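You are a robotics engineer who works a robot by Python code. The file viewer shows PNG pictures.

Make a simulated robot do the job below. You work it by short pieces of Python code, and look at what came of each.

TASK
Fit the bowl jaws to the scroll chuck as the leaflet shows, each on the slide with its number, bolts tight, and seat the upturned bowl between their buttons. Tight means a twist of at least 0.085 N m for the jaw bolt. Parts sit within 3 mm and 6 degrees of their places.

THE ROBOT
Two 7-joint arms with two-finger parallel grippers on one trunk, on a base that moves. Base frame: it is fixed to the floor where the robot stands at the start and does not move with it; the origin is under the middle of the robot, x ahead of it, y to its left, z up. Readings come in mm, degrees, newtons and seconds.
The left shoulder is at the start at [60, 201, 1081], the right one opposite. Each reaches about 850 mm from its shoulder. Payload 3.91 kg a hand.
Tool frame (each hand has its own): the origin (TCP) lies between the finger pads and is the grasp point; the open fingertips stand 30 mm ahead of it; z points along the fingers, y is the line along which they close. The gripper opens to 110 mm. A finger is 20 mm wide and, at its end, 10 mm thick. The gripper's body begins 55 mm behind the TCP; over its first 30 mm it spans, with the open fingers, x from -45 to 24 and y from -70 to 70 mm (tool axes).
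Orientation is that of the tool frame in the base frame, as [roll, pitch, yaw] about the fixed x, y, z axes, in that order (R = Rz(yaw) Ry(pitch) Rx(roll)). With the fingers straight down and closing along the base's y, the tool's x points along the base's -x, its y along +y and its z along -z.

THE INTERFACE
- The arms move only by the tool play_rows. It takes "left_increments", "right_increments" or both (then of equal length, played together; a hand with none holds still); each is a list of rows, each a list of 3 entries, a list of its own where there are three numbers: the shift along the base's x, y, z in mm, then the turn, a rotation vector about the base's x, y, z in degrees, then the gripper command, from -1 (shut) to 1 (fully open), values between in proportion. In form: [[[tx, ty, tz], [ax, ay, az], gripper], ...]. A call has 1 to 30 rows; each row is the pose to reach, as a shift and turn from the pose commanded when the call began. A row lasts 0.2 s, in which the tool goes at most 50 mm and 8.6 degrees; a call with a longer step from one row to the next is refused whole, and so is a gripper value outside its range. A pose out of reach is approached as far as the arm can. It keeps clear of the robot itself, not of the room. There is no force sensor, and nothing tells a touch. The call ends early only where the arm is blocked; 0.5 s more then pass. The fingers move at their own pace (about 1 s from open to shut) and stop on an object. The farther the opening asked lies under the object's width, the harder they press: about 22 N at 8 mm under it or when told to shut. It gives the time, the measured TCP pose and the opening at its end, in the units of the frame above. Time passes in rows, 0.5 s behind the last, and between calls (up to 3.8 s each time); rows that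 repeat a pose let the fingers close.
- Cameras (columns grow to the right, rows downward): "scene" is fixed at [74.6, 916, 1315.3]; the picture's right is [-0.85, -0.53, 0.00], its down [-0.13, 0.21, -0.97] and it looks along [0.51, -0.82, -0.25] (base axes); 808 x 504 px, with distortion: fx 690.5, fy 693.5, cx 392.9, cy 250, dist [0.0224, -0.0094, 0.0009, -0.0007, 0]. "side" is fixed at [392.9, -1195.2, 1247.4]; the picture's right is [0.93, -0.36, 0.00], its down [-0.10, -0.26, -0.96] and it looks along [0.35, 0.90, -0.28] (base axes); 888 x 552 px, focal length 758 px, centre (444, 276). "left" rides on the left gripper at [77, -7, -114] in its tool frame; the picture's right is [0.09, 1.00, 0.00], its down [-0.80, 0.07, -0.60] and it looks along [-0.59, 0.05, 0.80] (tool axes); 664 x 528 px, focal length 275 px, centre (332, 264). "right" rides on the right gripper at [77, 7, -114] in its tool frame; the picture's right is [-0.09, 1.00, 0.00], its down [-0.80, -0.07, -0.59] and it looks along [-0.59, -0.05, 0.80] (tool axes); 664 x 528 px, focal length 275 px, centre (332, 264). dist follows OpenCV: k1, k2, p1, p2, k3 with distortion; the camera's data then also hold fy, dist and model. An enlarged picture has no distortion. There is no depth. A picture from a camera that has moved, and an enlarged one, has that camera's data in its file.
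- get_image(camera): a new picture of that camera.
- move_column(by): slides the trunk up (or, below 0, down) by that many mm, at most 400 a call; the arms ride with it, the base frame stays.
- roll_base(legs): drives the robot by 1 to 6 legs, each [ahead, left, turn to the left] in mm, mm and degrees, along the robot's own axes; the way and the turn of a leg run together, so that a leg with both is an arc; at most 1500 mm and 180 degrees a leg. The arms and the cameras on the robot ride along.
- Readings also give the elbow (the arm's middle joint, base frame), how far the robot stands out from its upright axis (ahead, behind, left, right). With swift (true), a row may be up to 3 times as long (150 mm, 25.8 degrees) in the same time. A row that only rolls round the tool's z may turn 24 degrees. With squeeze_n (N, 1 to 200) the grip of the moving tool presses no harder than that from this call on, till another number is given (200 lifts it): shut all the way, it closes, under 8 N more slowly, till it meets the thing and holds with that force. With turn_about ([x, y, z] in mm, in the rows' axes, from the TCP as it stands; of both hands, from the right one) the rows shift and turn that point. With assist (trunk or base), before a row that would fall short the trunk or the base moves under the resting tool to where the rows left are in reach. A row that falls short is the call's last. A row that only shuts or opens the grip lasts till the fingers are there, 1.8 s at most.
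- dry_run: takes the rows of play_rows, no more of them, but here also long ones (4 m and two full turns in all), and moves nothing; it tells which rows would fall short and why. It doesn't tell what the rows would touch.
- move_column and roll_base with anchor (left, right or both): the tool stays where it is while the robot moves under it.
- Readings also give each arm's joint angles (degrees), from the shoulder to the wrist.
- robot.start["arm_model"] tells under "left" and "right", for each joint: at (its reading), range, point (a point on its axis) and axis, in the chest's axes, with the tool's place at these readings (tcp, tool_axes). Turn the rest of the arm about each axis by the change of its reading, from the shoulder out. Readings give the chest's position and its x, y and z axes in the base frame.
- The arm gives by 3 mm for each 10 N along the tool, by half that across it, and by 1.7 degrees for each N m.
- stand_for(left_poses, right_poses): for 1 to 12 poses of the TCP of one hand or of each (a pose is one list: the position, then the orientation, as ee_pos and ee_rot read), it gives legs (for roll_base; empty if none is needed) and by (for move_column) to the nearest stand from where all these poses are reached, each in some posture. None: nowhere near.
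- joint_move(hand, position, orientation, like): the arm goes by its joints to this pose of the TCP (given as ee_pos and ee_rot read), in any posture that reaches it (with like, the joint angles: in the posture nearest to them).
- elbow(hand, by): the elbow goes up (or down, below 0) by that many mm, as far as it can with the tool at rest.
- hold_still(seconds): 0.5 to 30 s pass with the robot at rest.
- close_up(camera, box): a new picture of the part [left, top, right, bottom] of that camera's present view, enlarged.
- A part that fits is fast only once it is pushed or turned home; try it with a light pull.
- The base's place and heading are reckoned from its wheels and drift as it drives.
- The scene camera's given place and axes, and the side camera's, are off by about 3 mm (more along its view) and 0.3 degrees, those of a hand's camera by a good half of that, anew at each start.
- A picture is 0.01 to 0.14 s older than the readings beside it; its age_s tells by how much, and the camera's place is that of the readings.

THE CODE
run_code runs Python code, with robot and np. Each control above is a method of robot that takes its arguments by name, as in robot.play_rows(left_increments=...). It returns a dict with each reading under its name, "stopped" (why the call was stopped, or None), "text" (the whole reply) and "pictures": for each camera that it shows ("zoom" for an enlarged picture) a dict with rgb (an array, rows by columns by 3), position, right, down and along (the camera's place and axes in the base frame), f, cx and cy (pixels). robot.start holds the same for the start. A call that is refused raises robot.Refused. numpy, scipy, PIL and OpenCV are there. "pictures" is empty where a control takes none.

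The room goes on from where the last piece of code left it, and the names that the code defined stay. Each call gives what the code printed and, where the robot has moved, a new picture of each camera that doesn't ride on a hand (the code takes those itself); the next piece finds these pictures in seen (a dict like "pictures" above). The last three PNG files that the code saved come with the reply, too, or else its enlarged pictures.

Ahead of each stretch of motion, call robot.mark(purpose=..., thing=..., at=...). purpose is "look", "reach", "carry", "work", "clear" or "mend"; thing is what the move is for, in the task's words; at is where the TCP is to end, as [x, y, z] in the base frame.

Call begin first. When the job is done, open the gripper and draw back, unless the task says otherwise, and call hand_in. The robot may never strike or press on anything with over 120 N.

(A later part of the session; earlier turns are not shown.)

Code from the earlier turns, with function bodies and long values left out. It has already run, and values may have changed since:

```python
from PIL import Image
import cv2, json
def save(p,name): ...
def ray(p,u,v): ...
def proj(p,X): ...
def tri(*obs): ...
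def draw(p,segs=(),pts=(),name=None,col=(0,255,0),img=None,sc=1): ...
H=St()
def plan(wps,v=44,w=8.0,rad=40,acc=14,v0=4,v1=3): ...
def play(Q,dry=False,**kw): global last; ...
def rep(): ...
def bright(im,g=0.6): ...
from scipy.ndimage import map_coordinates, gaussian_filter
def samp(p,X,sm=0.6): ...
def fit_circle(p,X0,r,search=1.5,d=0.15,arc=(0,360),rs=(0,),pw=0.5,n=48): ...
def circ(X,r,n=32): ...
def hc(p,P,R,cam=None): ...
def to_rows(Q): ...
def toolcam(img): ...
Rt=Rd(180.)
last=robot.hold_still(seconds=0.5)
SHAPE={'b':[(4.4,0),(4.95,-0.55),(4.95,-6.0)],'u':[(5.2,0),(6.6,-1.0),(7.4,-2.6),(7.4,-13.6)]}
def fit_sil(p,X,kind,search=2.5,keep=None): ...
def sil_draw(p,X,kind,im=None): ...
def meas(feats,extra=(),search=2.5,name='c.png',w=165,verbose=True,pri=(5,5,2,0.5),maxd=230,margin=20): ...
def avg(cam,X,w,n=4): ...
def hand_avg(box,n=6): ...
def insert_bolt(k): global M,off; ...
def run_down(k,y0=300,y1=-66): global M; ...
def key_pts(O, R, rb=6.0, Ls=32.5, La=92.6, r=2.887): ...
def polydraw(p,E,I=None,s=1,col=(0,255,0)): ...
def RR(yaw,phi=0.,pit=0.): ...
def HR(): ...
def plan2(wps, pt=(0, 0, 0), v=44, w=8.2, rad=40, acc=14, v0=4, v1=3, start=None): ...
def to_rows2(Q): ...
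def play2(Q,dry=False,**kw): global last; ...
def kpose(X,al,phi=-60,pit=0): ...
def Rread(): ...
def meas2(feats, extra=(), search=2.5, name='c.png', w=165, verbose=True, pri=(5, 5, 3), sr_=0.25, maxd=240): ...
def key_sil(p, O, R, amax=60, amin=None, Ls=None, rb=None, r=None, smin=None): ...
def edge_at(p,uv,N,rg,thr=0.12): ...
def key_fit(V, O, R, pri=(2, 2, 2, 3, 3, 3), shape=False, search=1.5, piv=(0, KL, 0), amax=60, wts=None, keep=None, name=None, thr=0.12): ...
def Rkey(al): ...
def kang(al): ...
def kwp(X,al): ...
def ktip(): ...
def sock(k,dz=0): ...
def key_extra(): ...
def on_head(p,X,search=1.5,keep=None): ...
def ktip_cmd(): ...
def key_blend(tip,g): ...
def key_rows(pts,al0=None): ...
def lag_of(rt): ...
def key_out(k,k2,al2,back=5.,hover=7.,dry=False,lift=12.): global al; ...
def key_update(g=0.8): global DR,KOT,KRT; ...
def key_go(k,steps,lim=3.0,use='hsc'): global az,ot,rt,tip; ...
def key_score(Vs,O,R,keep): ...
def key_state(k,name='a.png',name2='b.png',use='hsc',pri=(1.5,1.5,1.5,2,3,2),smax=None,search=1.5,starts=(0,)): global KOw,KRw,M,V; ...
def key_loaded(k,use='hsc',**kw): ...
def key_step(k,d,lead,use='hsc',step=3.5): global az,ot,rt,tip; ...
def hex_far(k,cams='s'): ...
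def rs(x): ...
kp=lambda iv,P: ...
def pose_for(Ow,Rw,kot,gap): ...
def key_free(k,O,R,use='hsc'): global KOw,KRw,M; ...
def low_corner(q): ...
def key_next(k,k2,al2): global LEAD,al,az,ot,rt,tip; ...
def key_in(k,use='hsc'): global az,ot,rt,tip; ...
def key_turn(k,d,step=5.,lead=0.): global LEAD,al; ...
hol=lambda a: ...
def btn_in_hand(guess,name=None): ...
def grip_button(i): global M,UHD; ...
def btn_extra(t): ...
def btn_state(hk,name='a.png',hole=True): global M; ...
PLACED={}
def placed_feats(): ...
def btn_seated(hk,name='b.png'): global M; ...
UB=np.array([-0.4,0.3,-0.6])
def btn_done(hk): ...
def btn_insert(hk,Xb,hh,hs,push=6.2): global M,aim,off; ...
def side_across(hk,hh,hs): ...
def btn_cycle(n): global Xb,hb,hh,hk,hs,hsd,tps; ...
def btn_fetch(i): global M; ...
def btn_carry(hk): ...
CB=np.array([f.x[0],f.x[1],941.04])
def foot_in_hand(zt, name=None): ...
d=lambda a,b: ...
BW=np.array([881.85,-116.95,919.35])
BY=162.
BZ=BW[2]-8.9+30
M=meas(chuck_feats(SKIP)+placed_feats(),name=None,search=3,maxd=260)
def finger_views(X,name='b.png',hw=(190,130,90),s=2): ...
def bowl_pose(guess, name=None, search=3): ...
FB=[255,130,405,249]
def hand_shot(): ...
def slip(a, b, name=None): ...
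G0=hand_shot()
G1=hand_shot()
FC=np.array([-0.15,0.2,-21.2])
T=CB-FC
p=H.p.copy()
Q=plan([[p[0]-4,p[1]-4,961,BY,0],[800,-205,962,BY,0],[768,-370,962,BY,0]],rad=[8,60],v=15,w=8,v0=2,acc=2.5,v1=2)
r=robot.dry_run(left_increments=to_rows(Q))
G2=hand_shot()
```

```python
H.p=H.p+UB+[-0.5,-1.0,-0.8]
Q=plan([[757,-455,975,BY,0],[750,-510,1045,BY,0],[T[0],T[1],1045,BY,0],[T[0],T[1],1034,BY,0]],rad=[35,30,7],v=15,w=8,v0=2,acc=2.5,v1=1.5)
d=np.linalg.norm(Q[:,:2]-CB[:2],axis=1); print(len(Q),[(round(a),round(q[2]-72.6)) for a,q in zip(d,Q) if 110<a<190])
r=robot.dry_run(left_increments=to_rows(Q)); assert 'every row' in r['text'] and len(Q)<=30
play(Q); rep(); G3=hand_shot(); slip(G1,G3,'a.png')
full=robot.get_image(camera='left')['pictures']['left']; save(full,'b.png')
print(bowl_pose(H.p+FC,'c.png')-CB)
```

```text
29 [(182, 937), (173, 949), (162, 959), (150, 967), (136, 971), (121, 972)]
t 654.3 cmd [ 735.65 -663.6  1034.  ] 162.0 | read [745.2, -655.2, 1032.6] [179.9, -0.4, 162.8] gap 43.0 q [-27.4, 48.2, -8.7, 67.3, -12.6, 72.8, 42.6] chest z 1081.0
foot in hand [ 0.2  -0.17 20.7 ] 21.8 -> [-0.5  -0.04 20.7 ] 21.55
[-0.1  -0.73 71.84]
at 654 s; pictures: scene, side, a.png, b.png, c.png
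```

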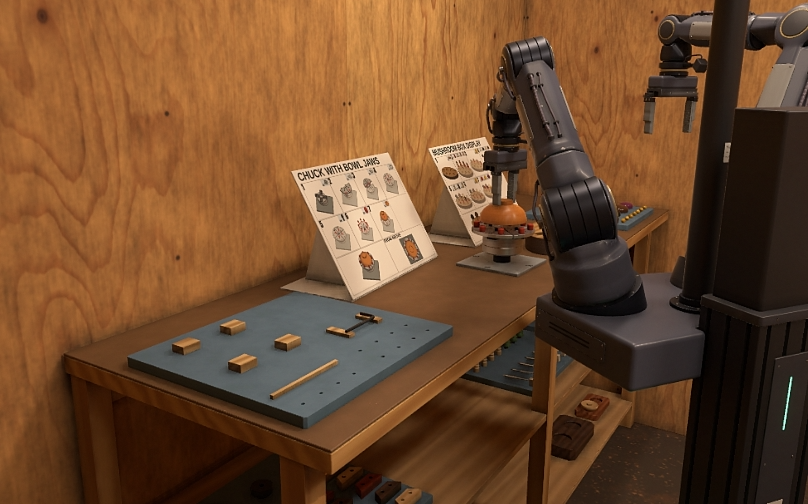

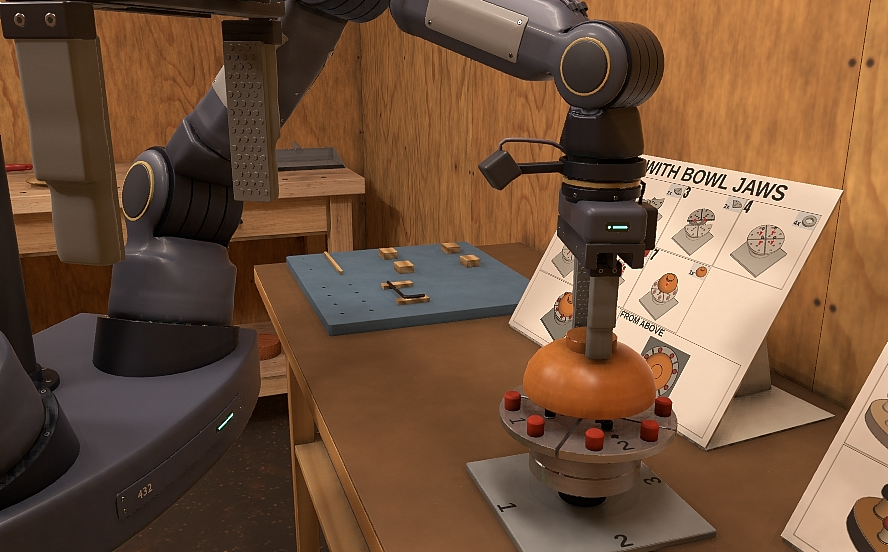

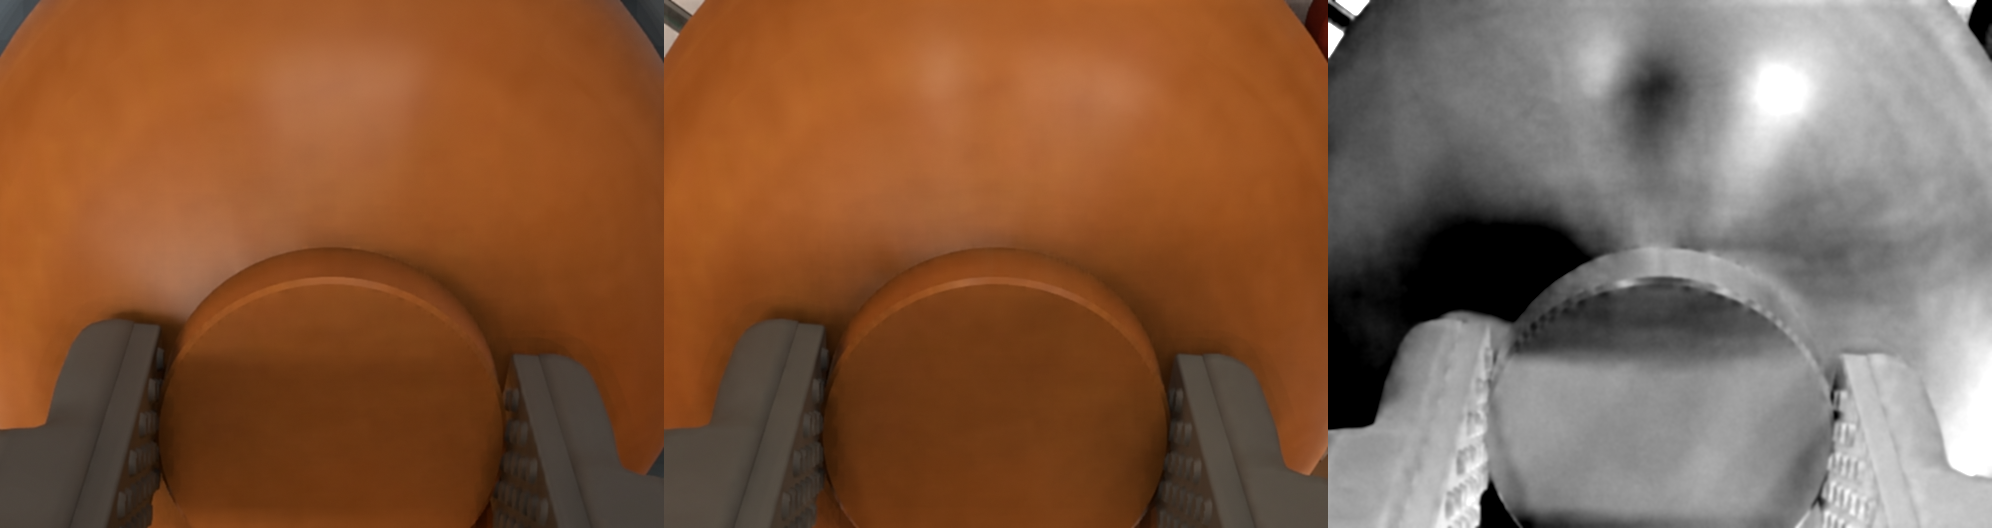

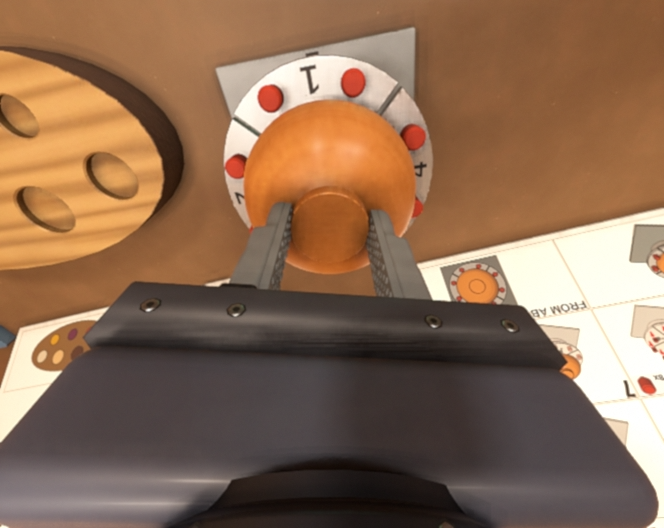

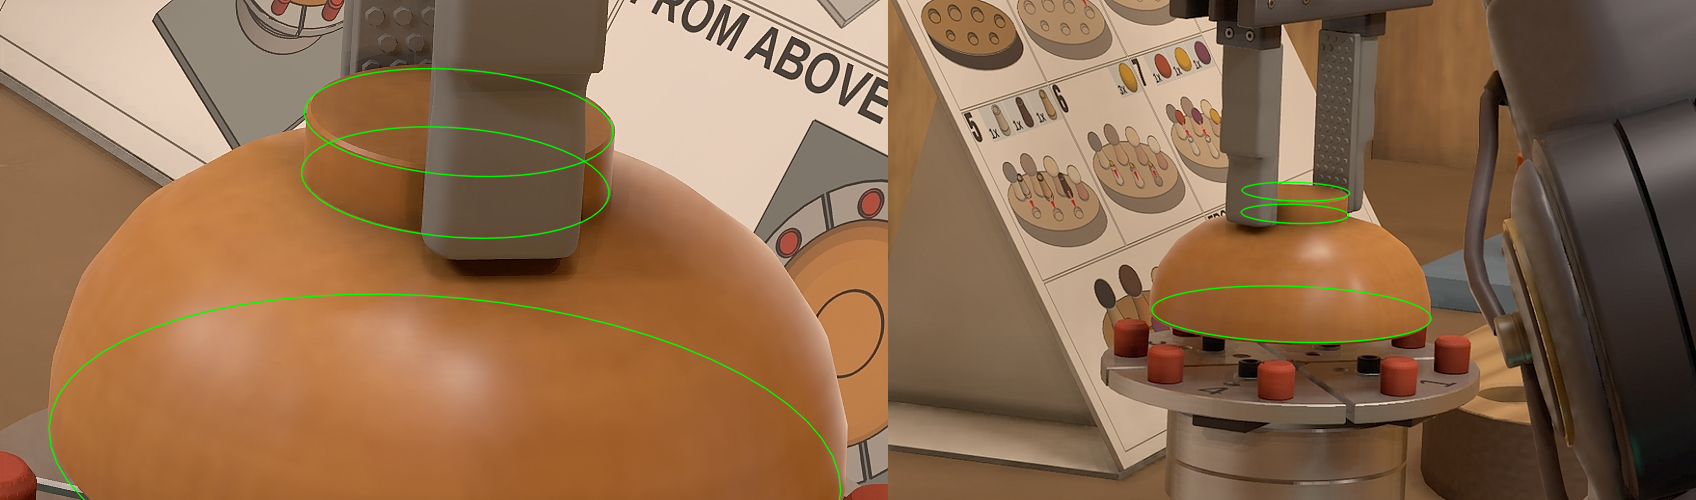

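```python
def rim_side(cam,w,Xr,name=None):
    # sideways offset of the bowl's widest outline, against the buttons seen in the same picture
    p=avg(cam,CB+[0,0,18],w,4); d=CB-p['position']; a=np.array([d[1],-d[0],0]); a/=np.linalg.norm(a); I=bright(p['rgb'],.7).copy()
    eb=[]
    for v in PLACED.values():
        if (v-CB)[:2]@d[:2]<-0.1*66*np.linalg.norm(d[:2]):
            c,s=fit_sil(p,v,'u',1.5); o,r=ray(p,*proj(p,c)); r=r/np.linalg.norm(r); e=o+r*((v-o)@r)-v; eb.append([e@a,e[2]]); sil_draw(p,c,'u',I)
    out=[]
    for sg in(-1,1):
        rr=np.arange(54.5,61.5,0.05); best=[]
        for dz in(3,4,5,6,7):
            P=Xr+[0,0,dz]+sg*rr[:,None]*a; S=samp(p,P,0.8); g=np.linalg.norm(S[12:]-S[:-12],axis=1); best.append(rr[6:-6][g.argmax()])
        out.append(np.median(best)); cv2.circle(I,tuple(proj(p,Xr+[0,0,5]+sg*out[-1]*a).ravel().round().astype(int)),3,(0,255,0),-1)
    eb=np.array(eb); off=(out[1]-out[0])/2+(Xr-CB)@a-np.median(eb[:,0])
    print(cam,'edges',np.round(out,2),'buttons',eb.round(2).tolist(),'-> offset',round(off,2),'along',a[:2].round(2)); return a[:2],off,I
def rim_hand(zr):
    global M
    polyb=[[[r*np.cos(t),r*np.sin(t),z] for t in np.linspace(0,6.28,24) for r,z in((54,70),(22,21))]]
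    M=meas(placed_feats(),extra=polyb,name=None,search=2,maxd=300,pri=(5,5,0.7,0.4))
    h=hc(hand_avg([225,85,435,252],3),M.P,M.R); th=BY
    c,r,s=fit_circle(h,np.array([M.P[0],M.P[1],zr+3.5]),58,search=2.5,d=0.3,arc=(th-75,th+75),rs=(-.4,-.2,0,.2,.4),n=60)
    print('hand camera: bowl centre - chuck centre',(c-CB)[:2],'r',r,'| TCP',M.P-CB); return c,r,draw(h,circ(c,r))
Xf=bowl_pose(H.p+FC); Xr=Xf-[0,0,51.4]
a1,o1,I1=rim_side('side',200,Xr); a2,o2,I2=rim_side('scene',135,Xr); e=np.linalg.solve([a1,a2],[o1,o2]); print('rim - centre by fixed cameras',e)
c,r,I3=rim_hand(Xr[2]); Image.fromarray(np.hstack([I1[:500],I2[:500]])).save('a.png'); Image.fromarray(I3).save('b.png')
```

```text
side edges [57.85 60.05] buttons [[-0.13, 0.17], [0.44, -0.03], [-0.0, 0.03], [0.21, -0.15]] -> offset 1.27 along [ 0.84 -0.54]
scene edges [58.55 57.05] buttons [[0.04, -0.36], [0.73, -0.92], [1.11, -0.61]] -> offset -1.13 along [-0.92 -0.39]
rim - centre by fixed cameras [ 1.34 -0.27]
hand off [ 0.75  1.19 -1.38 -0.17 -0.    0.01] n 5 median res 0.09 max 0.55
hand camera: bowl centre - chuck centre [0.51 1.08] r 57.6 | TCP [ 0.9   0.99 91.58]
at 654 s; pictures: a.png, b.png
```

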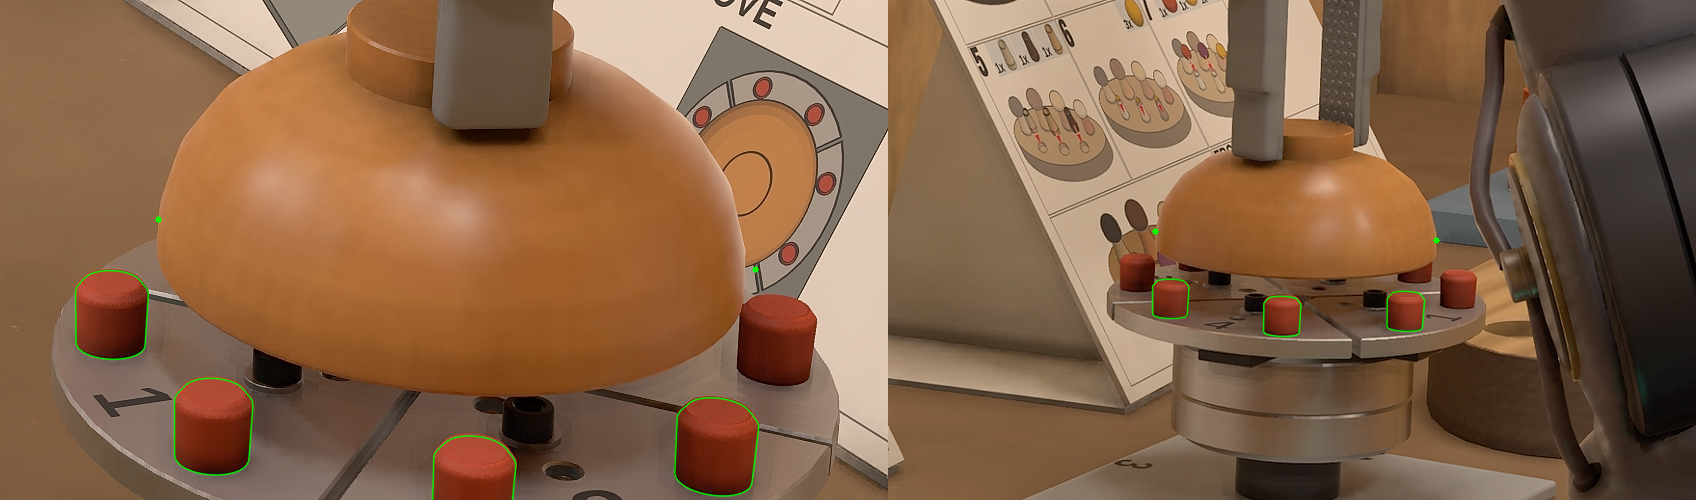

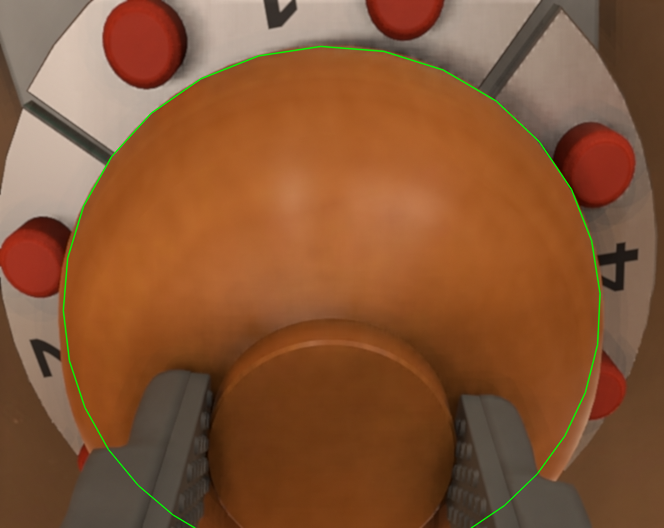

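```python
Xf=bowl_pose(H.p+FC,'c.png'); print('foot top - CB',(Xf-CB).round(2))
Xr=Xf-[0,0,51.4]
a1,o1,I1=rim_side('side',170,Xr); a2,o2,I2=rim_side('scene',155,Xr)
c,r,I3=rim_hand(Xr[2]); print(M.x)
Image.fromarray(np.hstack([I1[:500],I2[:500]])).save('a.png'); Image.fromarray(I3).save('b.png')
```

```text
foot top - CB [-0.09 -0.71 71.84]
side edges [57.85 60.  ] buttons [[-0.11, 0.15], [0.47, -0.05], [0.0, -0.02], [0.09, 0.51]] -> offset 1.34 along [ 0.84 -0.54]
scene edges [58.75 57.1 ] buttons [[0.09, -0.29], [0.41, -0.81], [1.13, -0.51]] -> offset -0.88 along [-0.92 -0.39]
hand off [ 0.74  1.19 -1.35 -0.17 -0.    0.01] n 5 median res 0.08 max 0.53
hand camera: bowl centre - chuck centre [0.5  1.08] r 57.6 | TCP [ 0.89  0.99 91.61]
[ 0.74  1.19 -1.35 -0.17 -0.    0.01]
at 654 s; pictures: c.png, a.png, b.png
```

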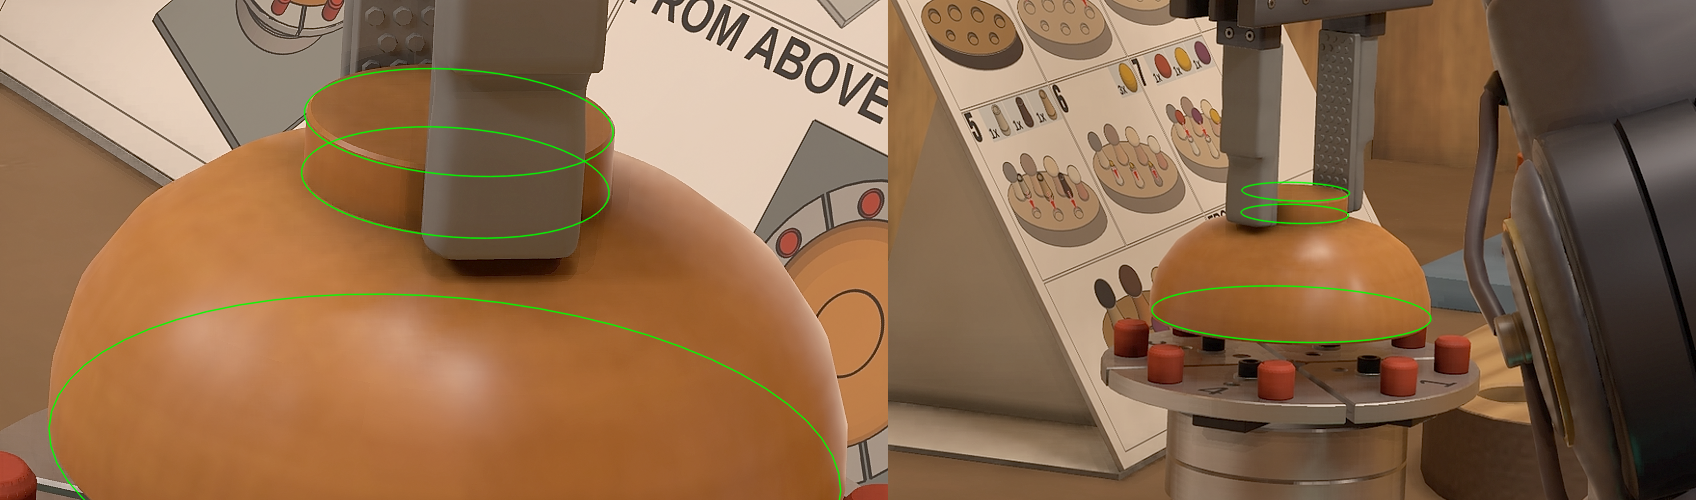

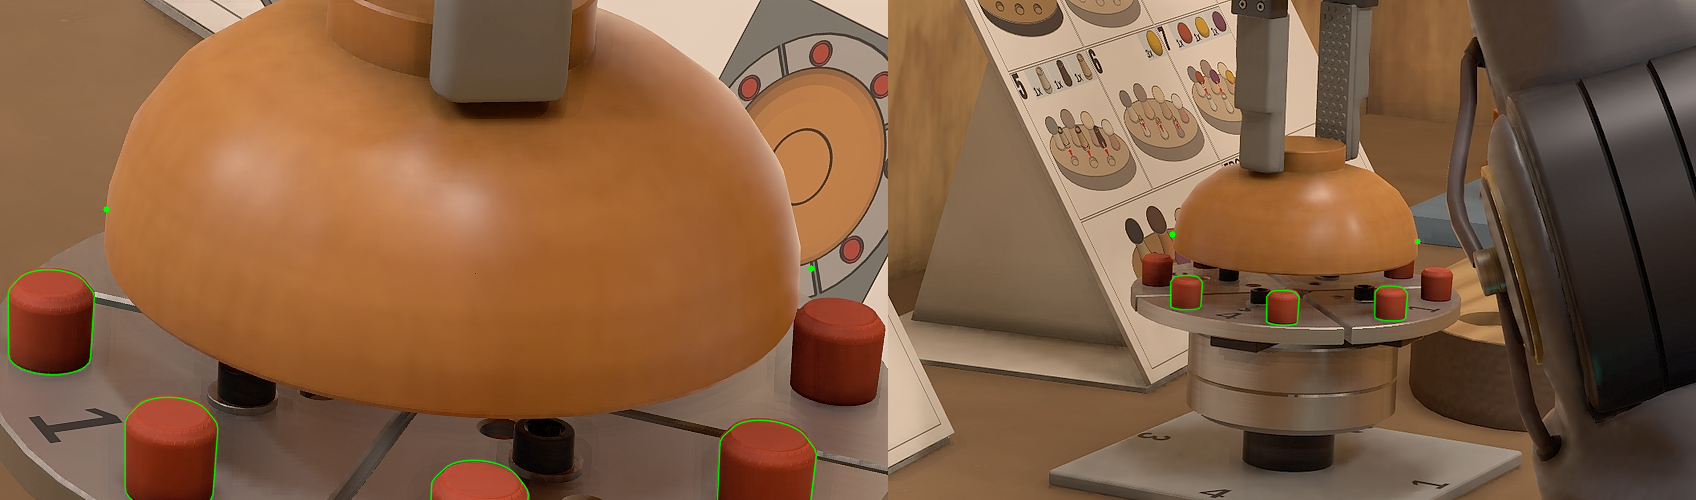

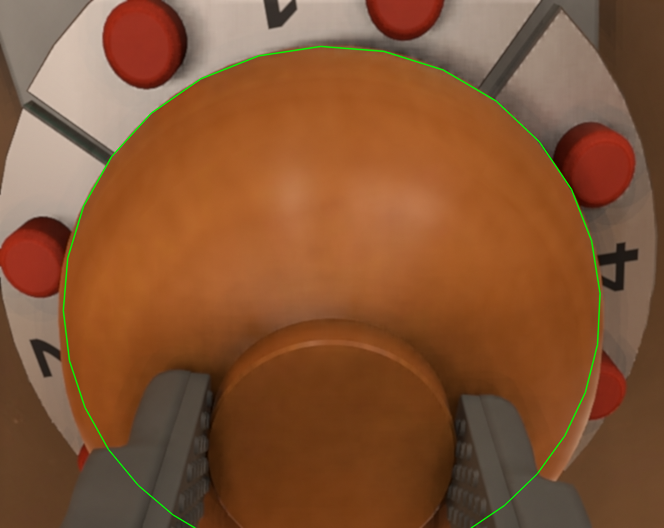

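```python
G2=hand_shot()
tgt=H.p+[-0.6,-0.8,-12]
robot.mark(purpose='carry',thing='upturned bowl',at=[float(x) for x in (tgt+[9.5,8.4,-9.5])])
Q=[[*(H.p+[-0.6*a,-0.8*a,-z]),BY,0] for a,z in((.5,1.5),(1,3.5),(1,5.5),(1,7.3),(1,9),(1,10.5),(1,12))]
play(Q); rep()
Xf=bowl_pose(H.p+FC,'c.png'); print('foot top - CB',(Xf-CB).round(2))
Xr=Xf-[0,0,51.4]
a1,o1,I1=rim_side('side',170,Xr); a2,o2,I2=rim_side('scene',155,Xr)
c,r,I3=rim_hand(Xr[2]); print(M.x)
slip(G2,hand_shot())
Image.fromarray(np.hstack([I1[:500],I2[:500]])).save('a.png'); Image.fromarray(I3).save('b.png')
```

```text
t 656.0 cmd [ 735.05 -664.4  1022.  ] 162.0 | read [744.5, -655.0, 1021.7] [179.9, -0.4, 162.8] gap 43.0 q [-27.2, 48.9, -8.8, 68.4, -12.7, 71.1, 42.9] chest z 1081.0
foot top - CB [-1.27 -1.1  59.96]
side edges [57.85 58.6 ] buttons [[-0.11, 0.17], [0.52, -0.07], [0.0, -0.02], [0.31, -1.43]] -> offset -0.25 along [ 0.84 -0.54]
scene edges [58.75 57.3 ] buttons [[0.1, -0.68], [0.9, -0.82], [1.15, -0.9]] -> offset -0.03 along [-0.92 -0.39]
hand off [ 0.03  1.31 -1.42 -0.17 -0.02 -0.02] n 6 median res 0.11 max 0.62
hand camera: bowl centre - chuck centre [-0.36  0.31] r 58 | TCP [-0.42  0.31 79.54]
[ 0.03  1.31 -1.42 -0.17 -0.02 -0.02]
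foot in hand [-0.49 -0.05 20.7 ] 21.55 -> [-0.5  -0.07 20.7 ] 21.55
at 656 s; pictures: scene, side, c.png, a.png, b.png
```

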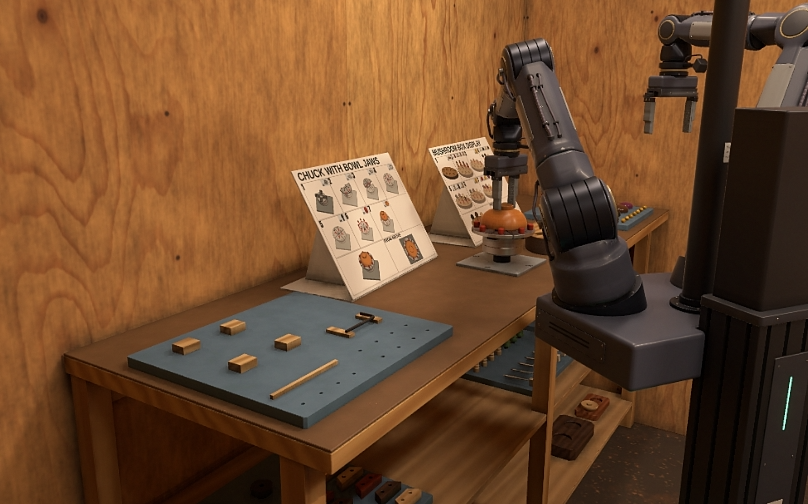

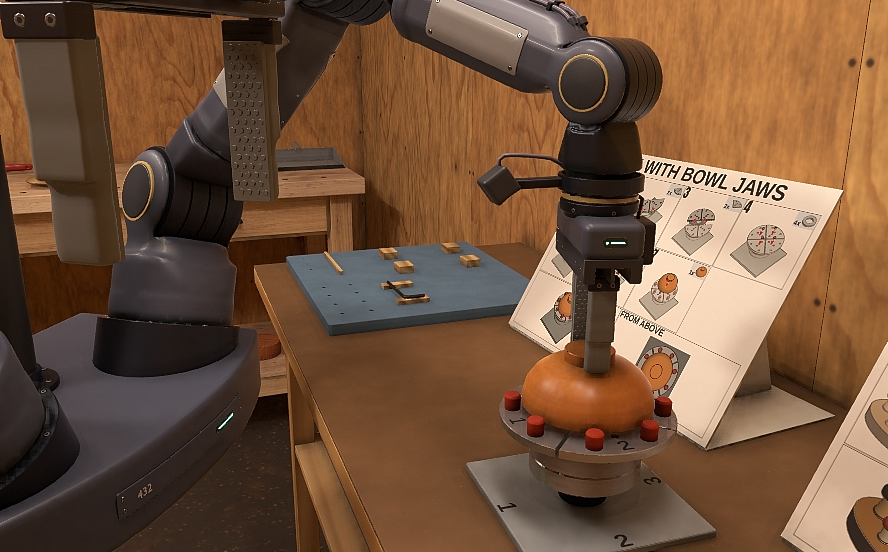

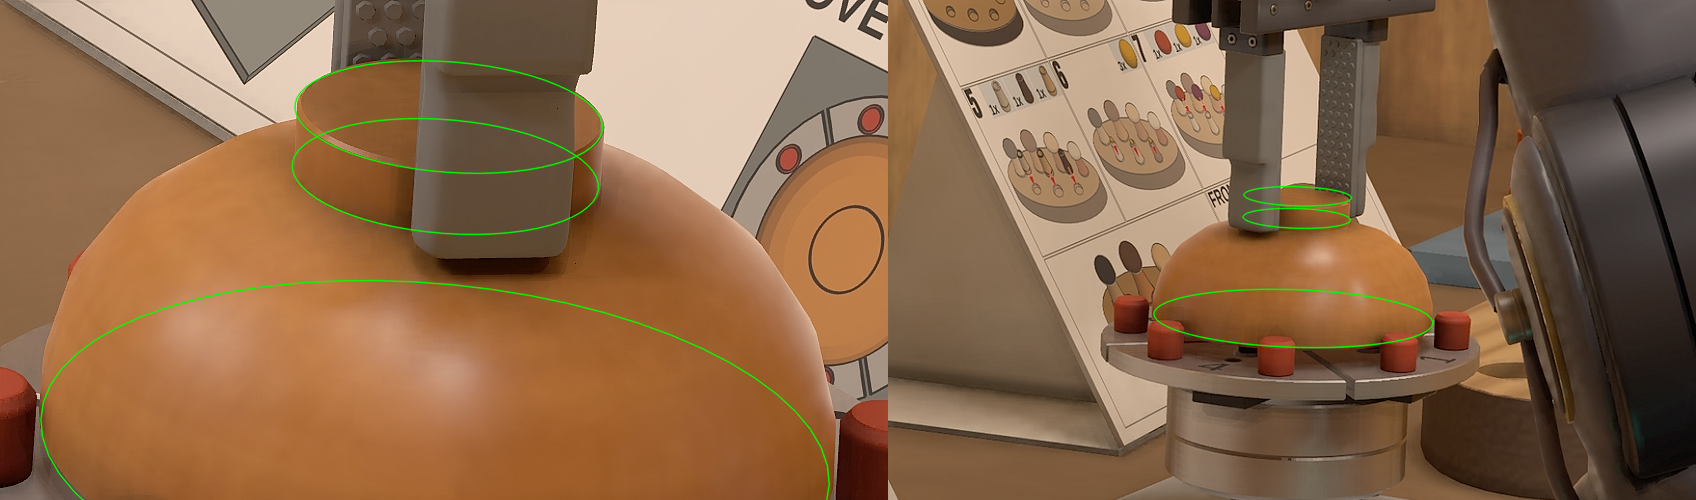

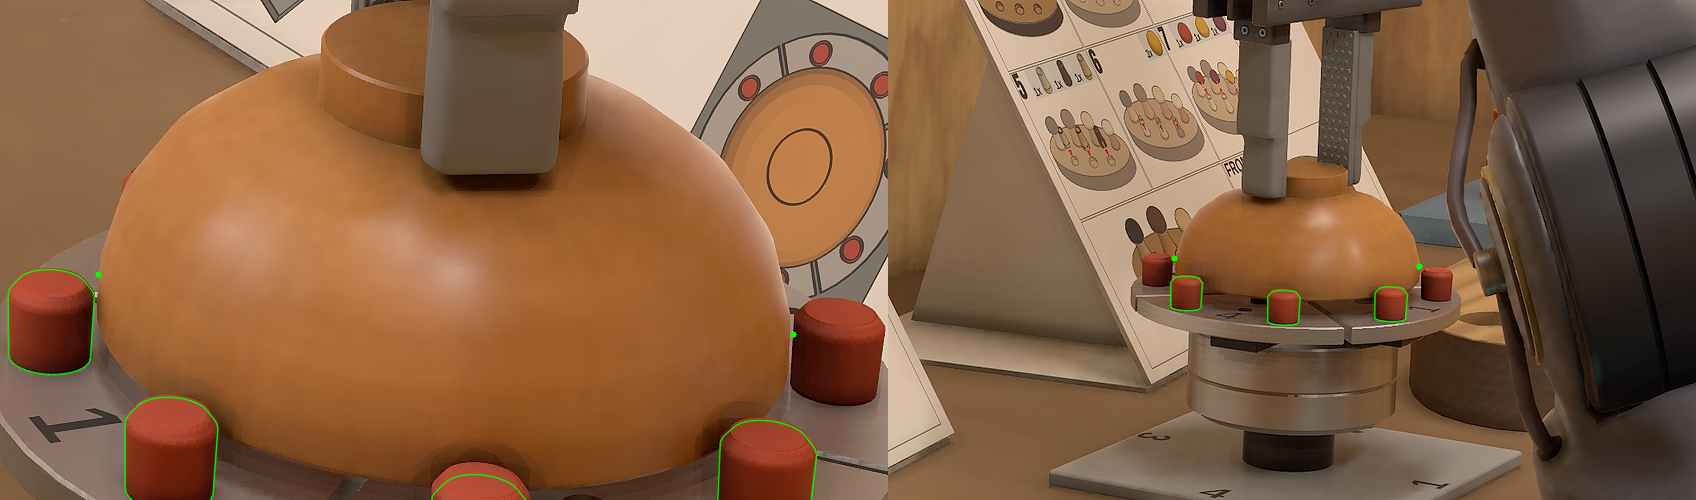

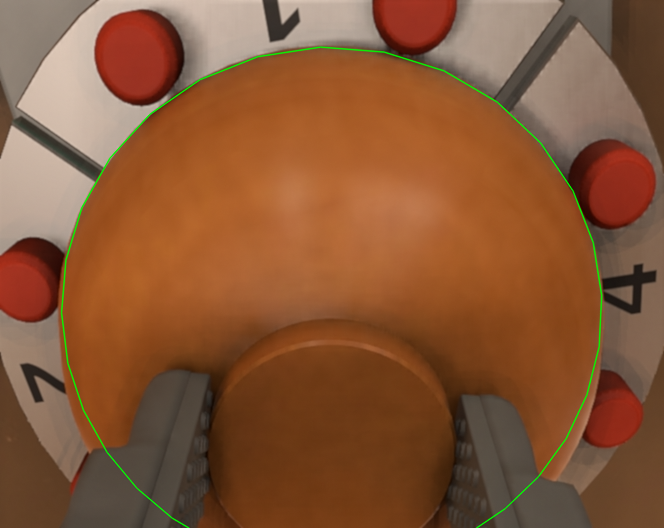

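```python
robot.mark(purpose='carry',thing='upturned bowl',at=[744.7,-655.0,1011.5])
Q=[[*(H.p+[0.2*a,0,-z]),BY,0] for a,z in((.5,1.7),(1,3.6),(1,5.5),(1,7.2),(1,8.6),(1,9.7),(1,10.4))]
play(Q); rep()
Xf=bowl_pose(H.p+FC+[0,0,0.5],'c.png'); print('foot top - CB',(Xf-CB).round(2))
Xr=Xf-[0,0,51.4]
a1,o1,I1=rim_side('side',170,Xr); a2,o2,I2=rim_side('scene',155,Xr)
c,r,I3=rim_hand(Xr[2]); print(M.x)
slip(G2,hand_shot())
p1=avg('side',CB+[0,0,10],170,3); p2=avg('scene',CB+[0,0,10],100,3)
Image.fromarray(np.hstack([bright(p1['rgb'],.7)[:500],bright(p2['rgb'],.7)[:500]])).save('a.png'); Image.fromarray(I3).save('b.png')
```

```text
t 657.6 cmd [ 735.25 -664.4  1011.6 ] 162.0 | read [743.4, -654.6, 1013.9] [-180.0, -0.3, 162.8] gap 43.0 q [-26.9, 49.2, -8.8, 69.2, -12.7, 69.7, 42.8] chest z 1081.1
foot top - CB [-0.14 -1.   50.99]
side edges [59.55 57.95] buttons [[-0.11, 0.15], [0.56, -0.06], [-0.05, -0.02], [0.26, -1.44]] -> offset -0.49 along [ 0.84 -0.54]
scene edges [58.75 59.4 ] buttons [[0.1, -0.68], [0.9, -0.87], [1.13, -0.9]] -> offset -0.06 along [-0.92 -0.39]
hand off [ 0.39  1.8   0.66 -0.21 -0.01 -0.04] n 6 median res 0.18 max 0.3
hand camera: bowl centre - chuck centre [0.38 0.74] r 58.2 | TCP [ 0.14  0.8  71.22]
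[ 0.39  1.8   0.66 -0.21 -0.01 -0.04]
foot in hand [-0.49 -0.05 20.7 ] 21.55 -> [-0.5  -0.04 20.7 ] 21.55
at 658 s; pictures: scene, side, c.png, a.png, b.png
```

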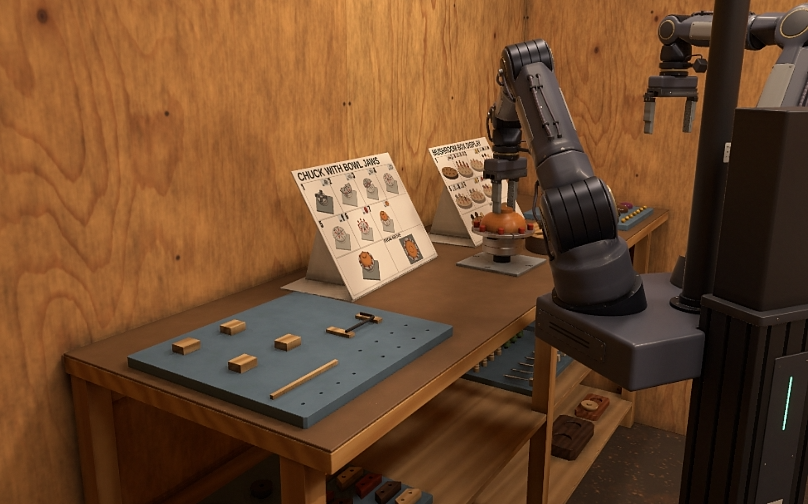

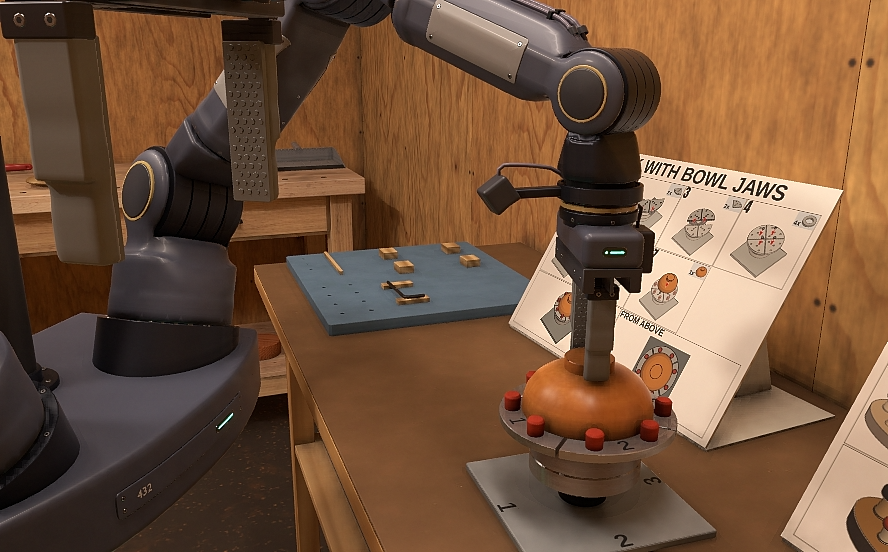

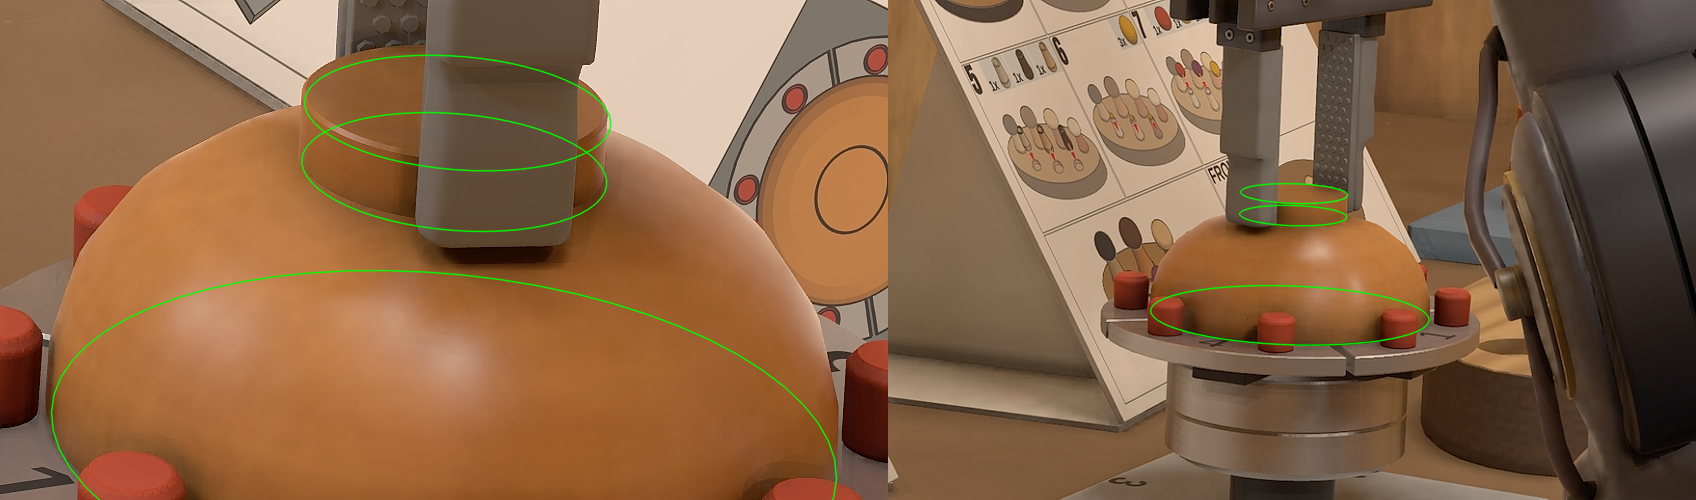

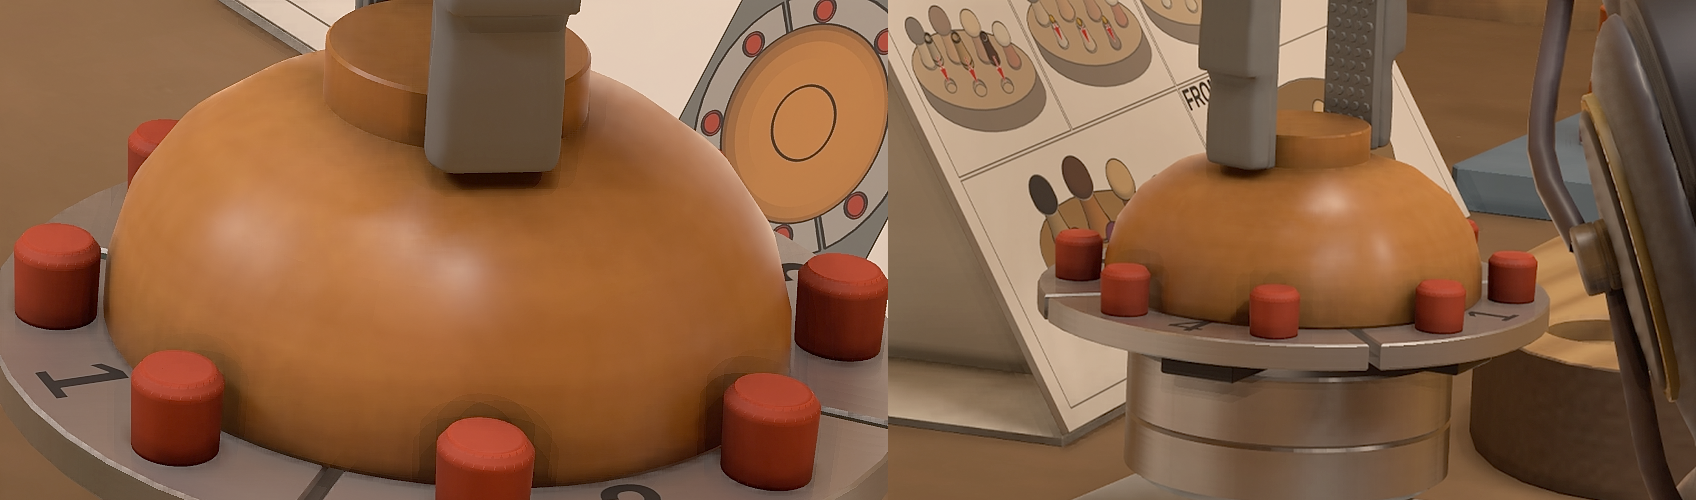

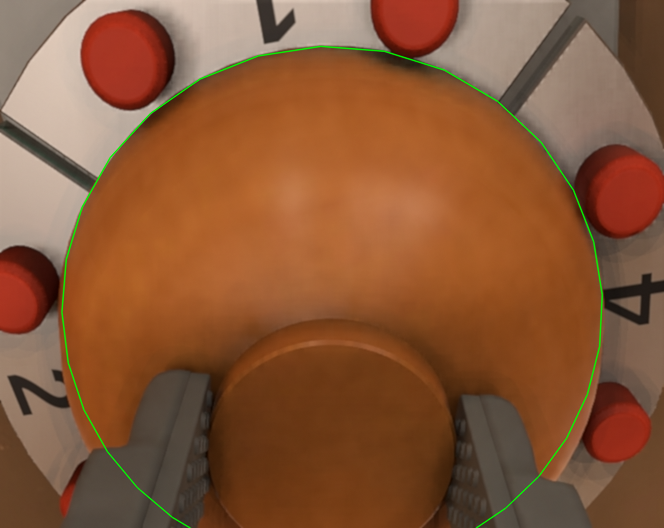

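```python
p0=H.p.copy()
robot.mark(purpose='clear',thing='upturned bowl',at=[700.0,-630.0,1140.0])
play([[*(p0+[0,0,1.8]),BY,0],[*(p0+[0,0,1.8]),BY,60]]); rep()
assert last['left_finger_gap']>52
Q=plan([[*(p0+[0,0,45]),BY,75],[690,-638,1140,BY,110]],v=35,rad=25)
play(Q); rep()
Xf=bowl_pose(CB+[0,-0.7,51.5],'c.png'); print('foot top - CB',(Xf-CB).round(2))
p1=avg('side',CB+[0,0,10],200,3); p2=avg('scene',CB+[0,0,10],100,3)
Image.fromarray(np.hstack([bright(p1['rgb'],.7)[:500],bright(p2['rgb'],.7)[:500]])).save('a.png')
r=robot.get_image(camera='left'); Image.fromarray(r['pictures']['left']['rgb']).save('b.png')
```

```text
t 658.5 cmd [ 735.25 -664.4  1013.4 ] 162.0 | read [742.7, -655.1, 1012.6] [179.9, -0.3, 162.6] gap 59.8 q [-27.0, 49.4, -8.8, 69.1, -12.7, 69.7, 42.9] chest z 1080.9
t 660.3 cmd [ 690. -638. 1140.] 162.0 | read [699.4, -628.9, 1139.0] [179.9, 0.0, 162.8] gap 107.7 q [-34.1, 36.8, -8.5, 68.2, -12.8, 84.7, 46.0] chest z 1081.0
foot top - CB [-0.22  0.08 51.77]
at 660 s; pictures: scene, side, c.png, a.png, b.png
```

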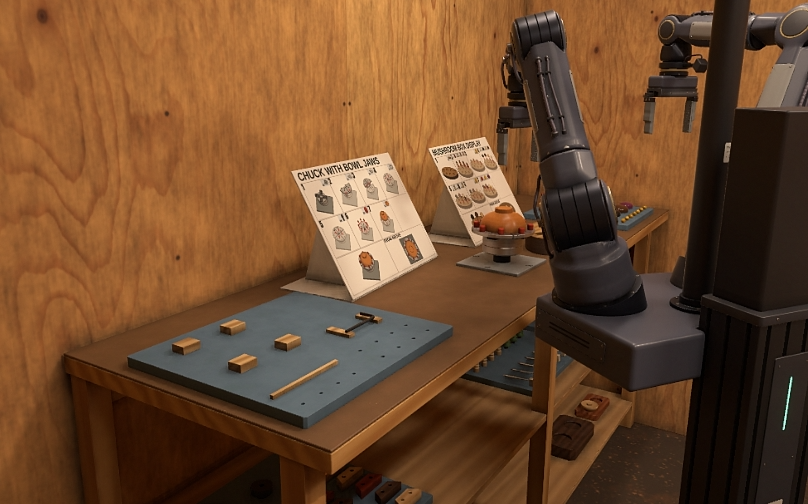

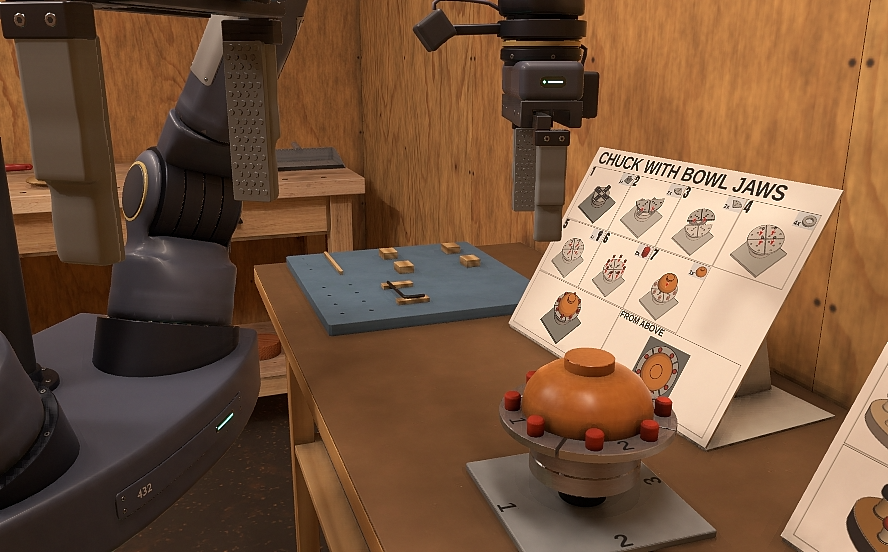

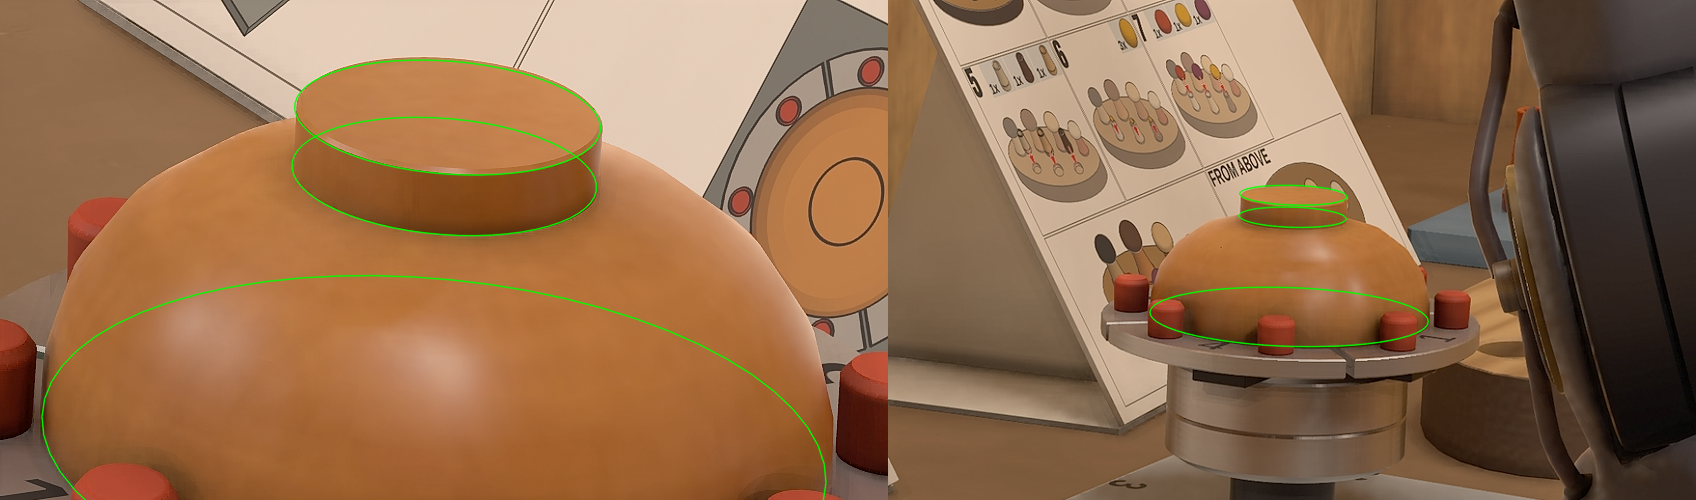

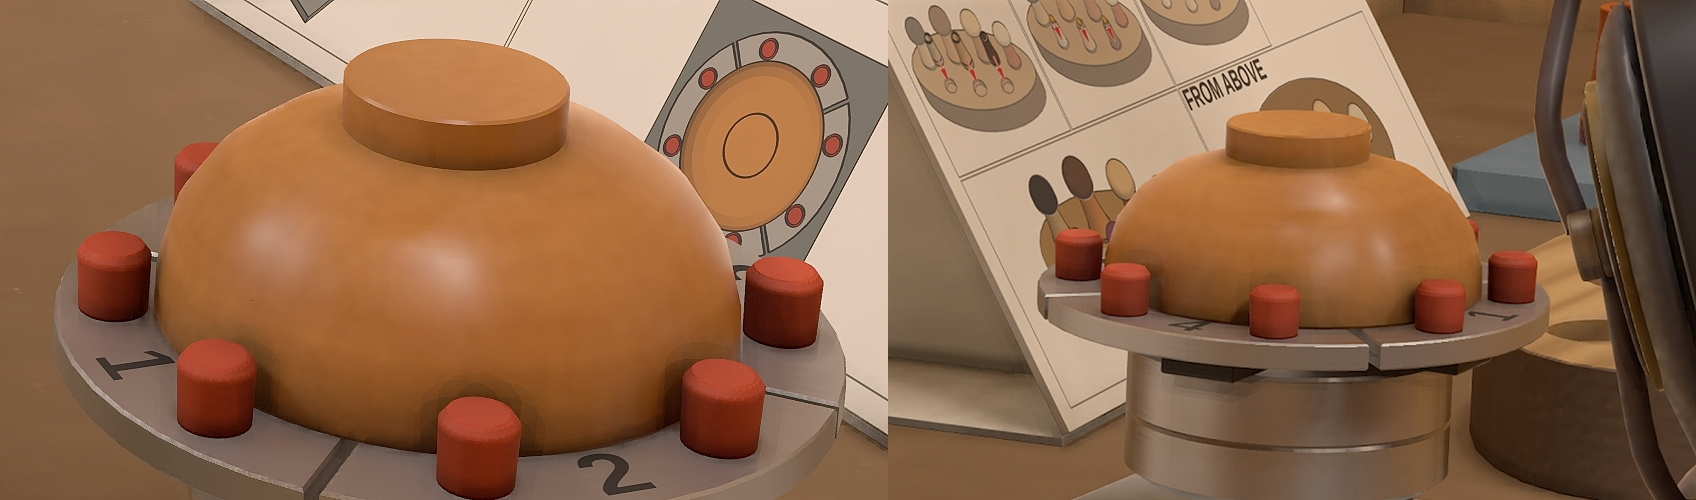

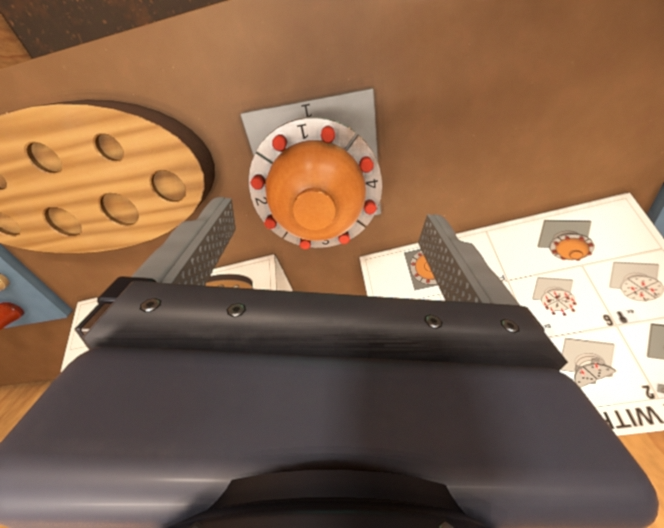

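```python
a=robot.close_up(camera='side',box=[500,140,850,455])['pictures']['zoom']['rgb']; Image.fromarray(a).save('a.png')
b=robot.close_up(camera='left',box=[225,95,405,255])['pictures']['zoom']['rgb']; Image.fromarray(b).save('b.png')
c=robot.close_up(camera='scene',box=[115,250,465,440])['pictures']['zoom']['rgb']; Image.fromarray(c).save('c.png')
```

```text
at 660 s; pictures: a.png, b.png, c.png
```

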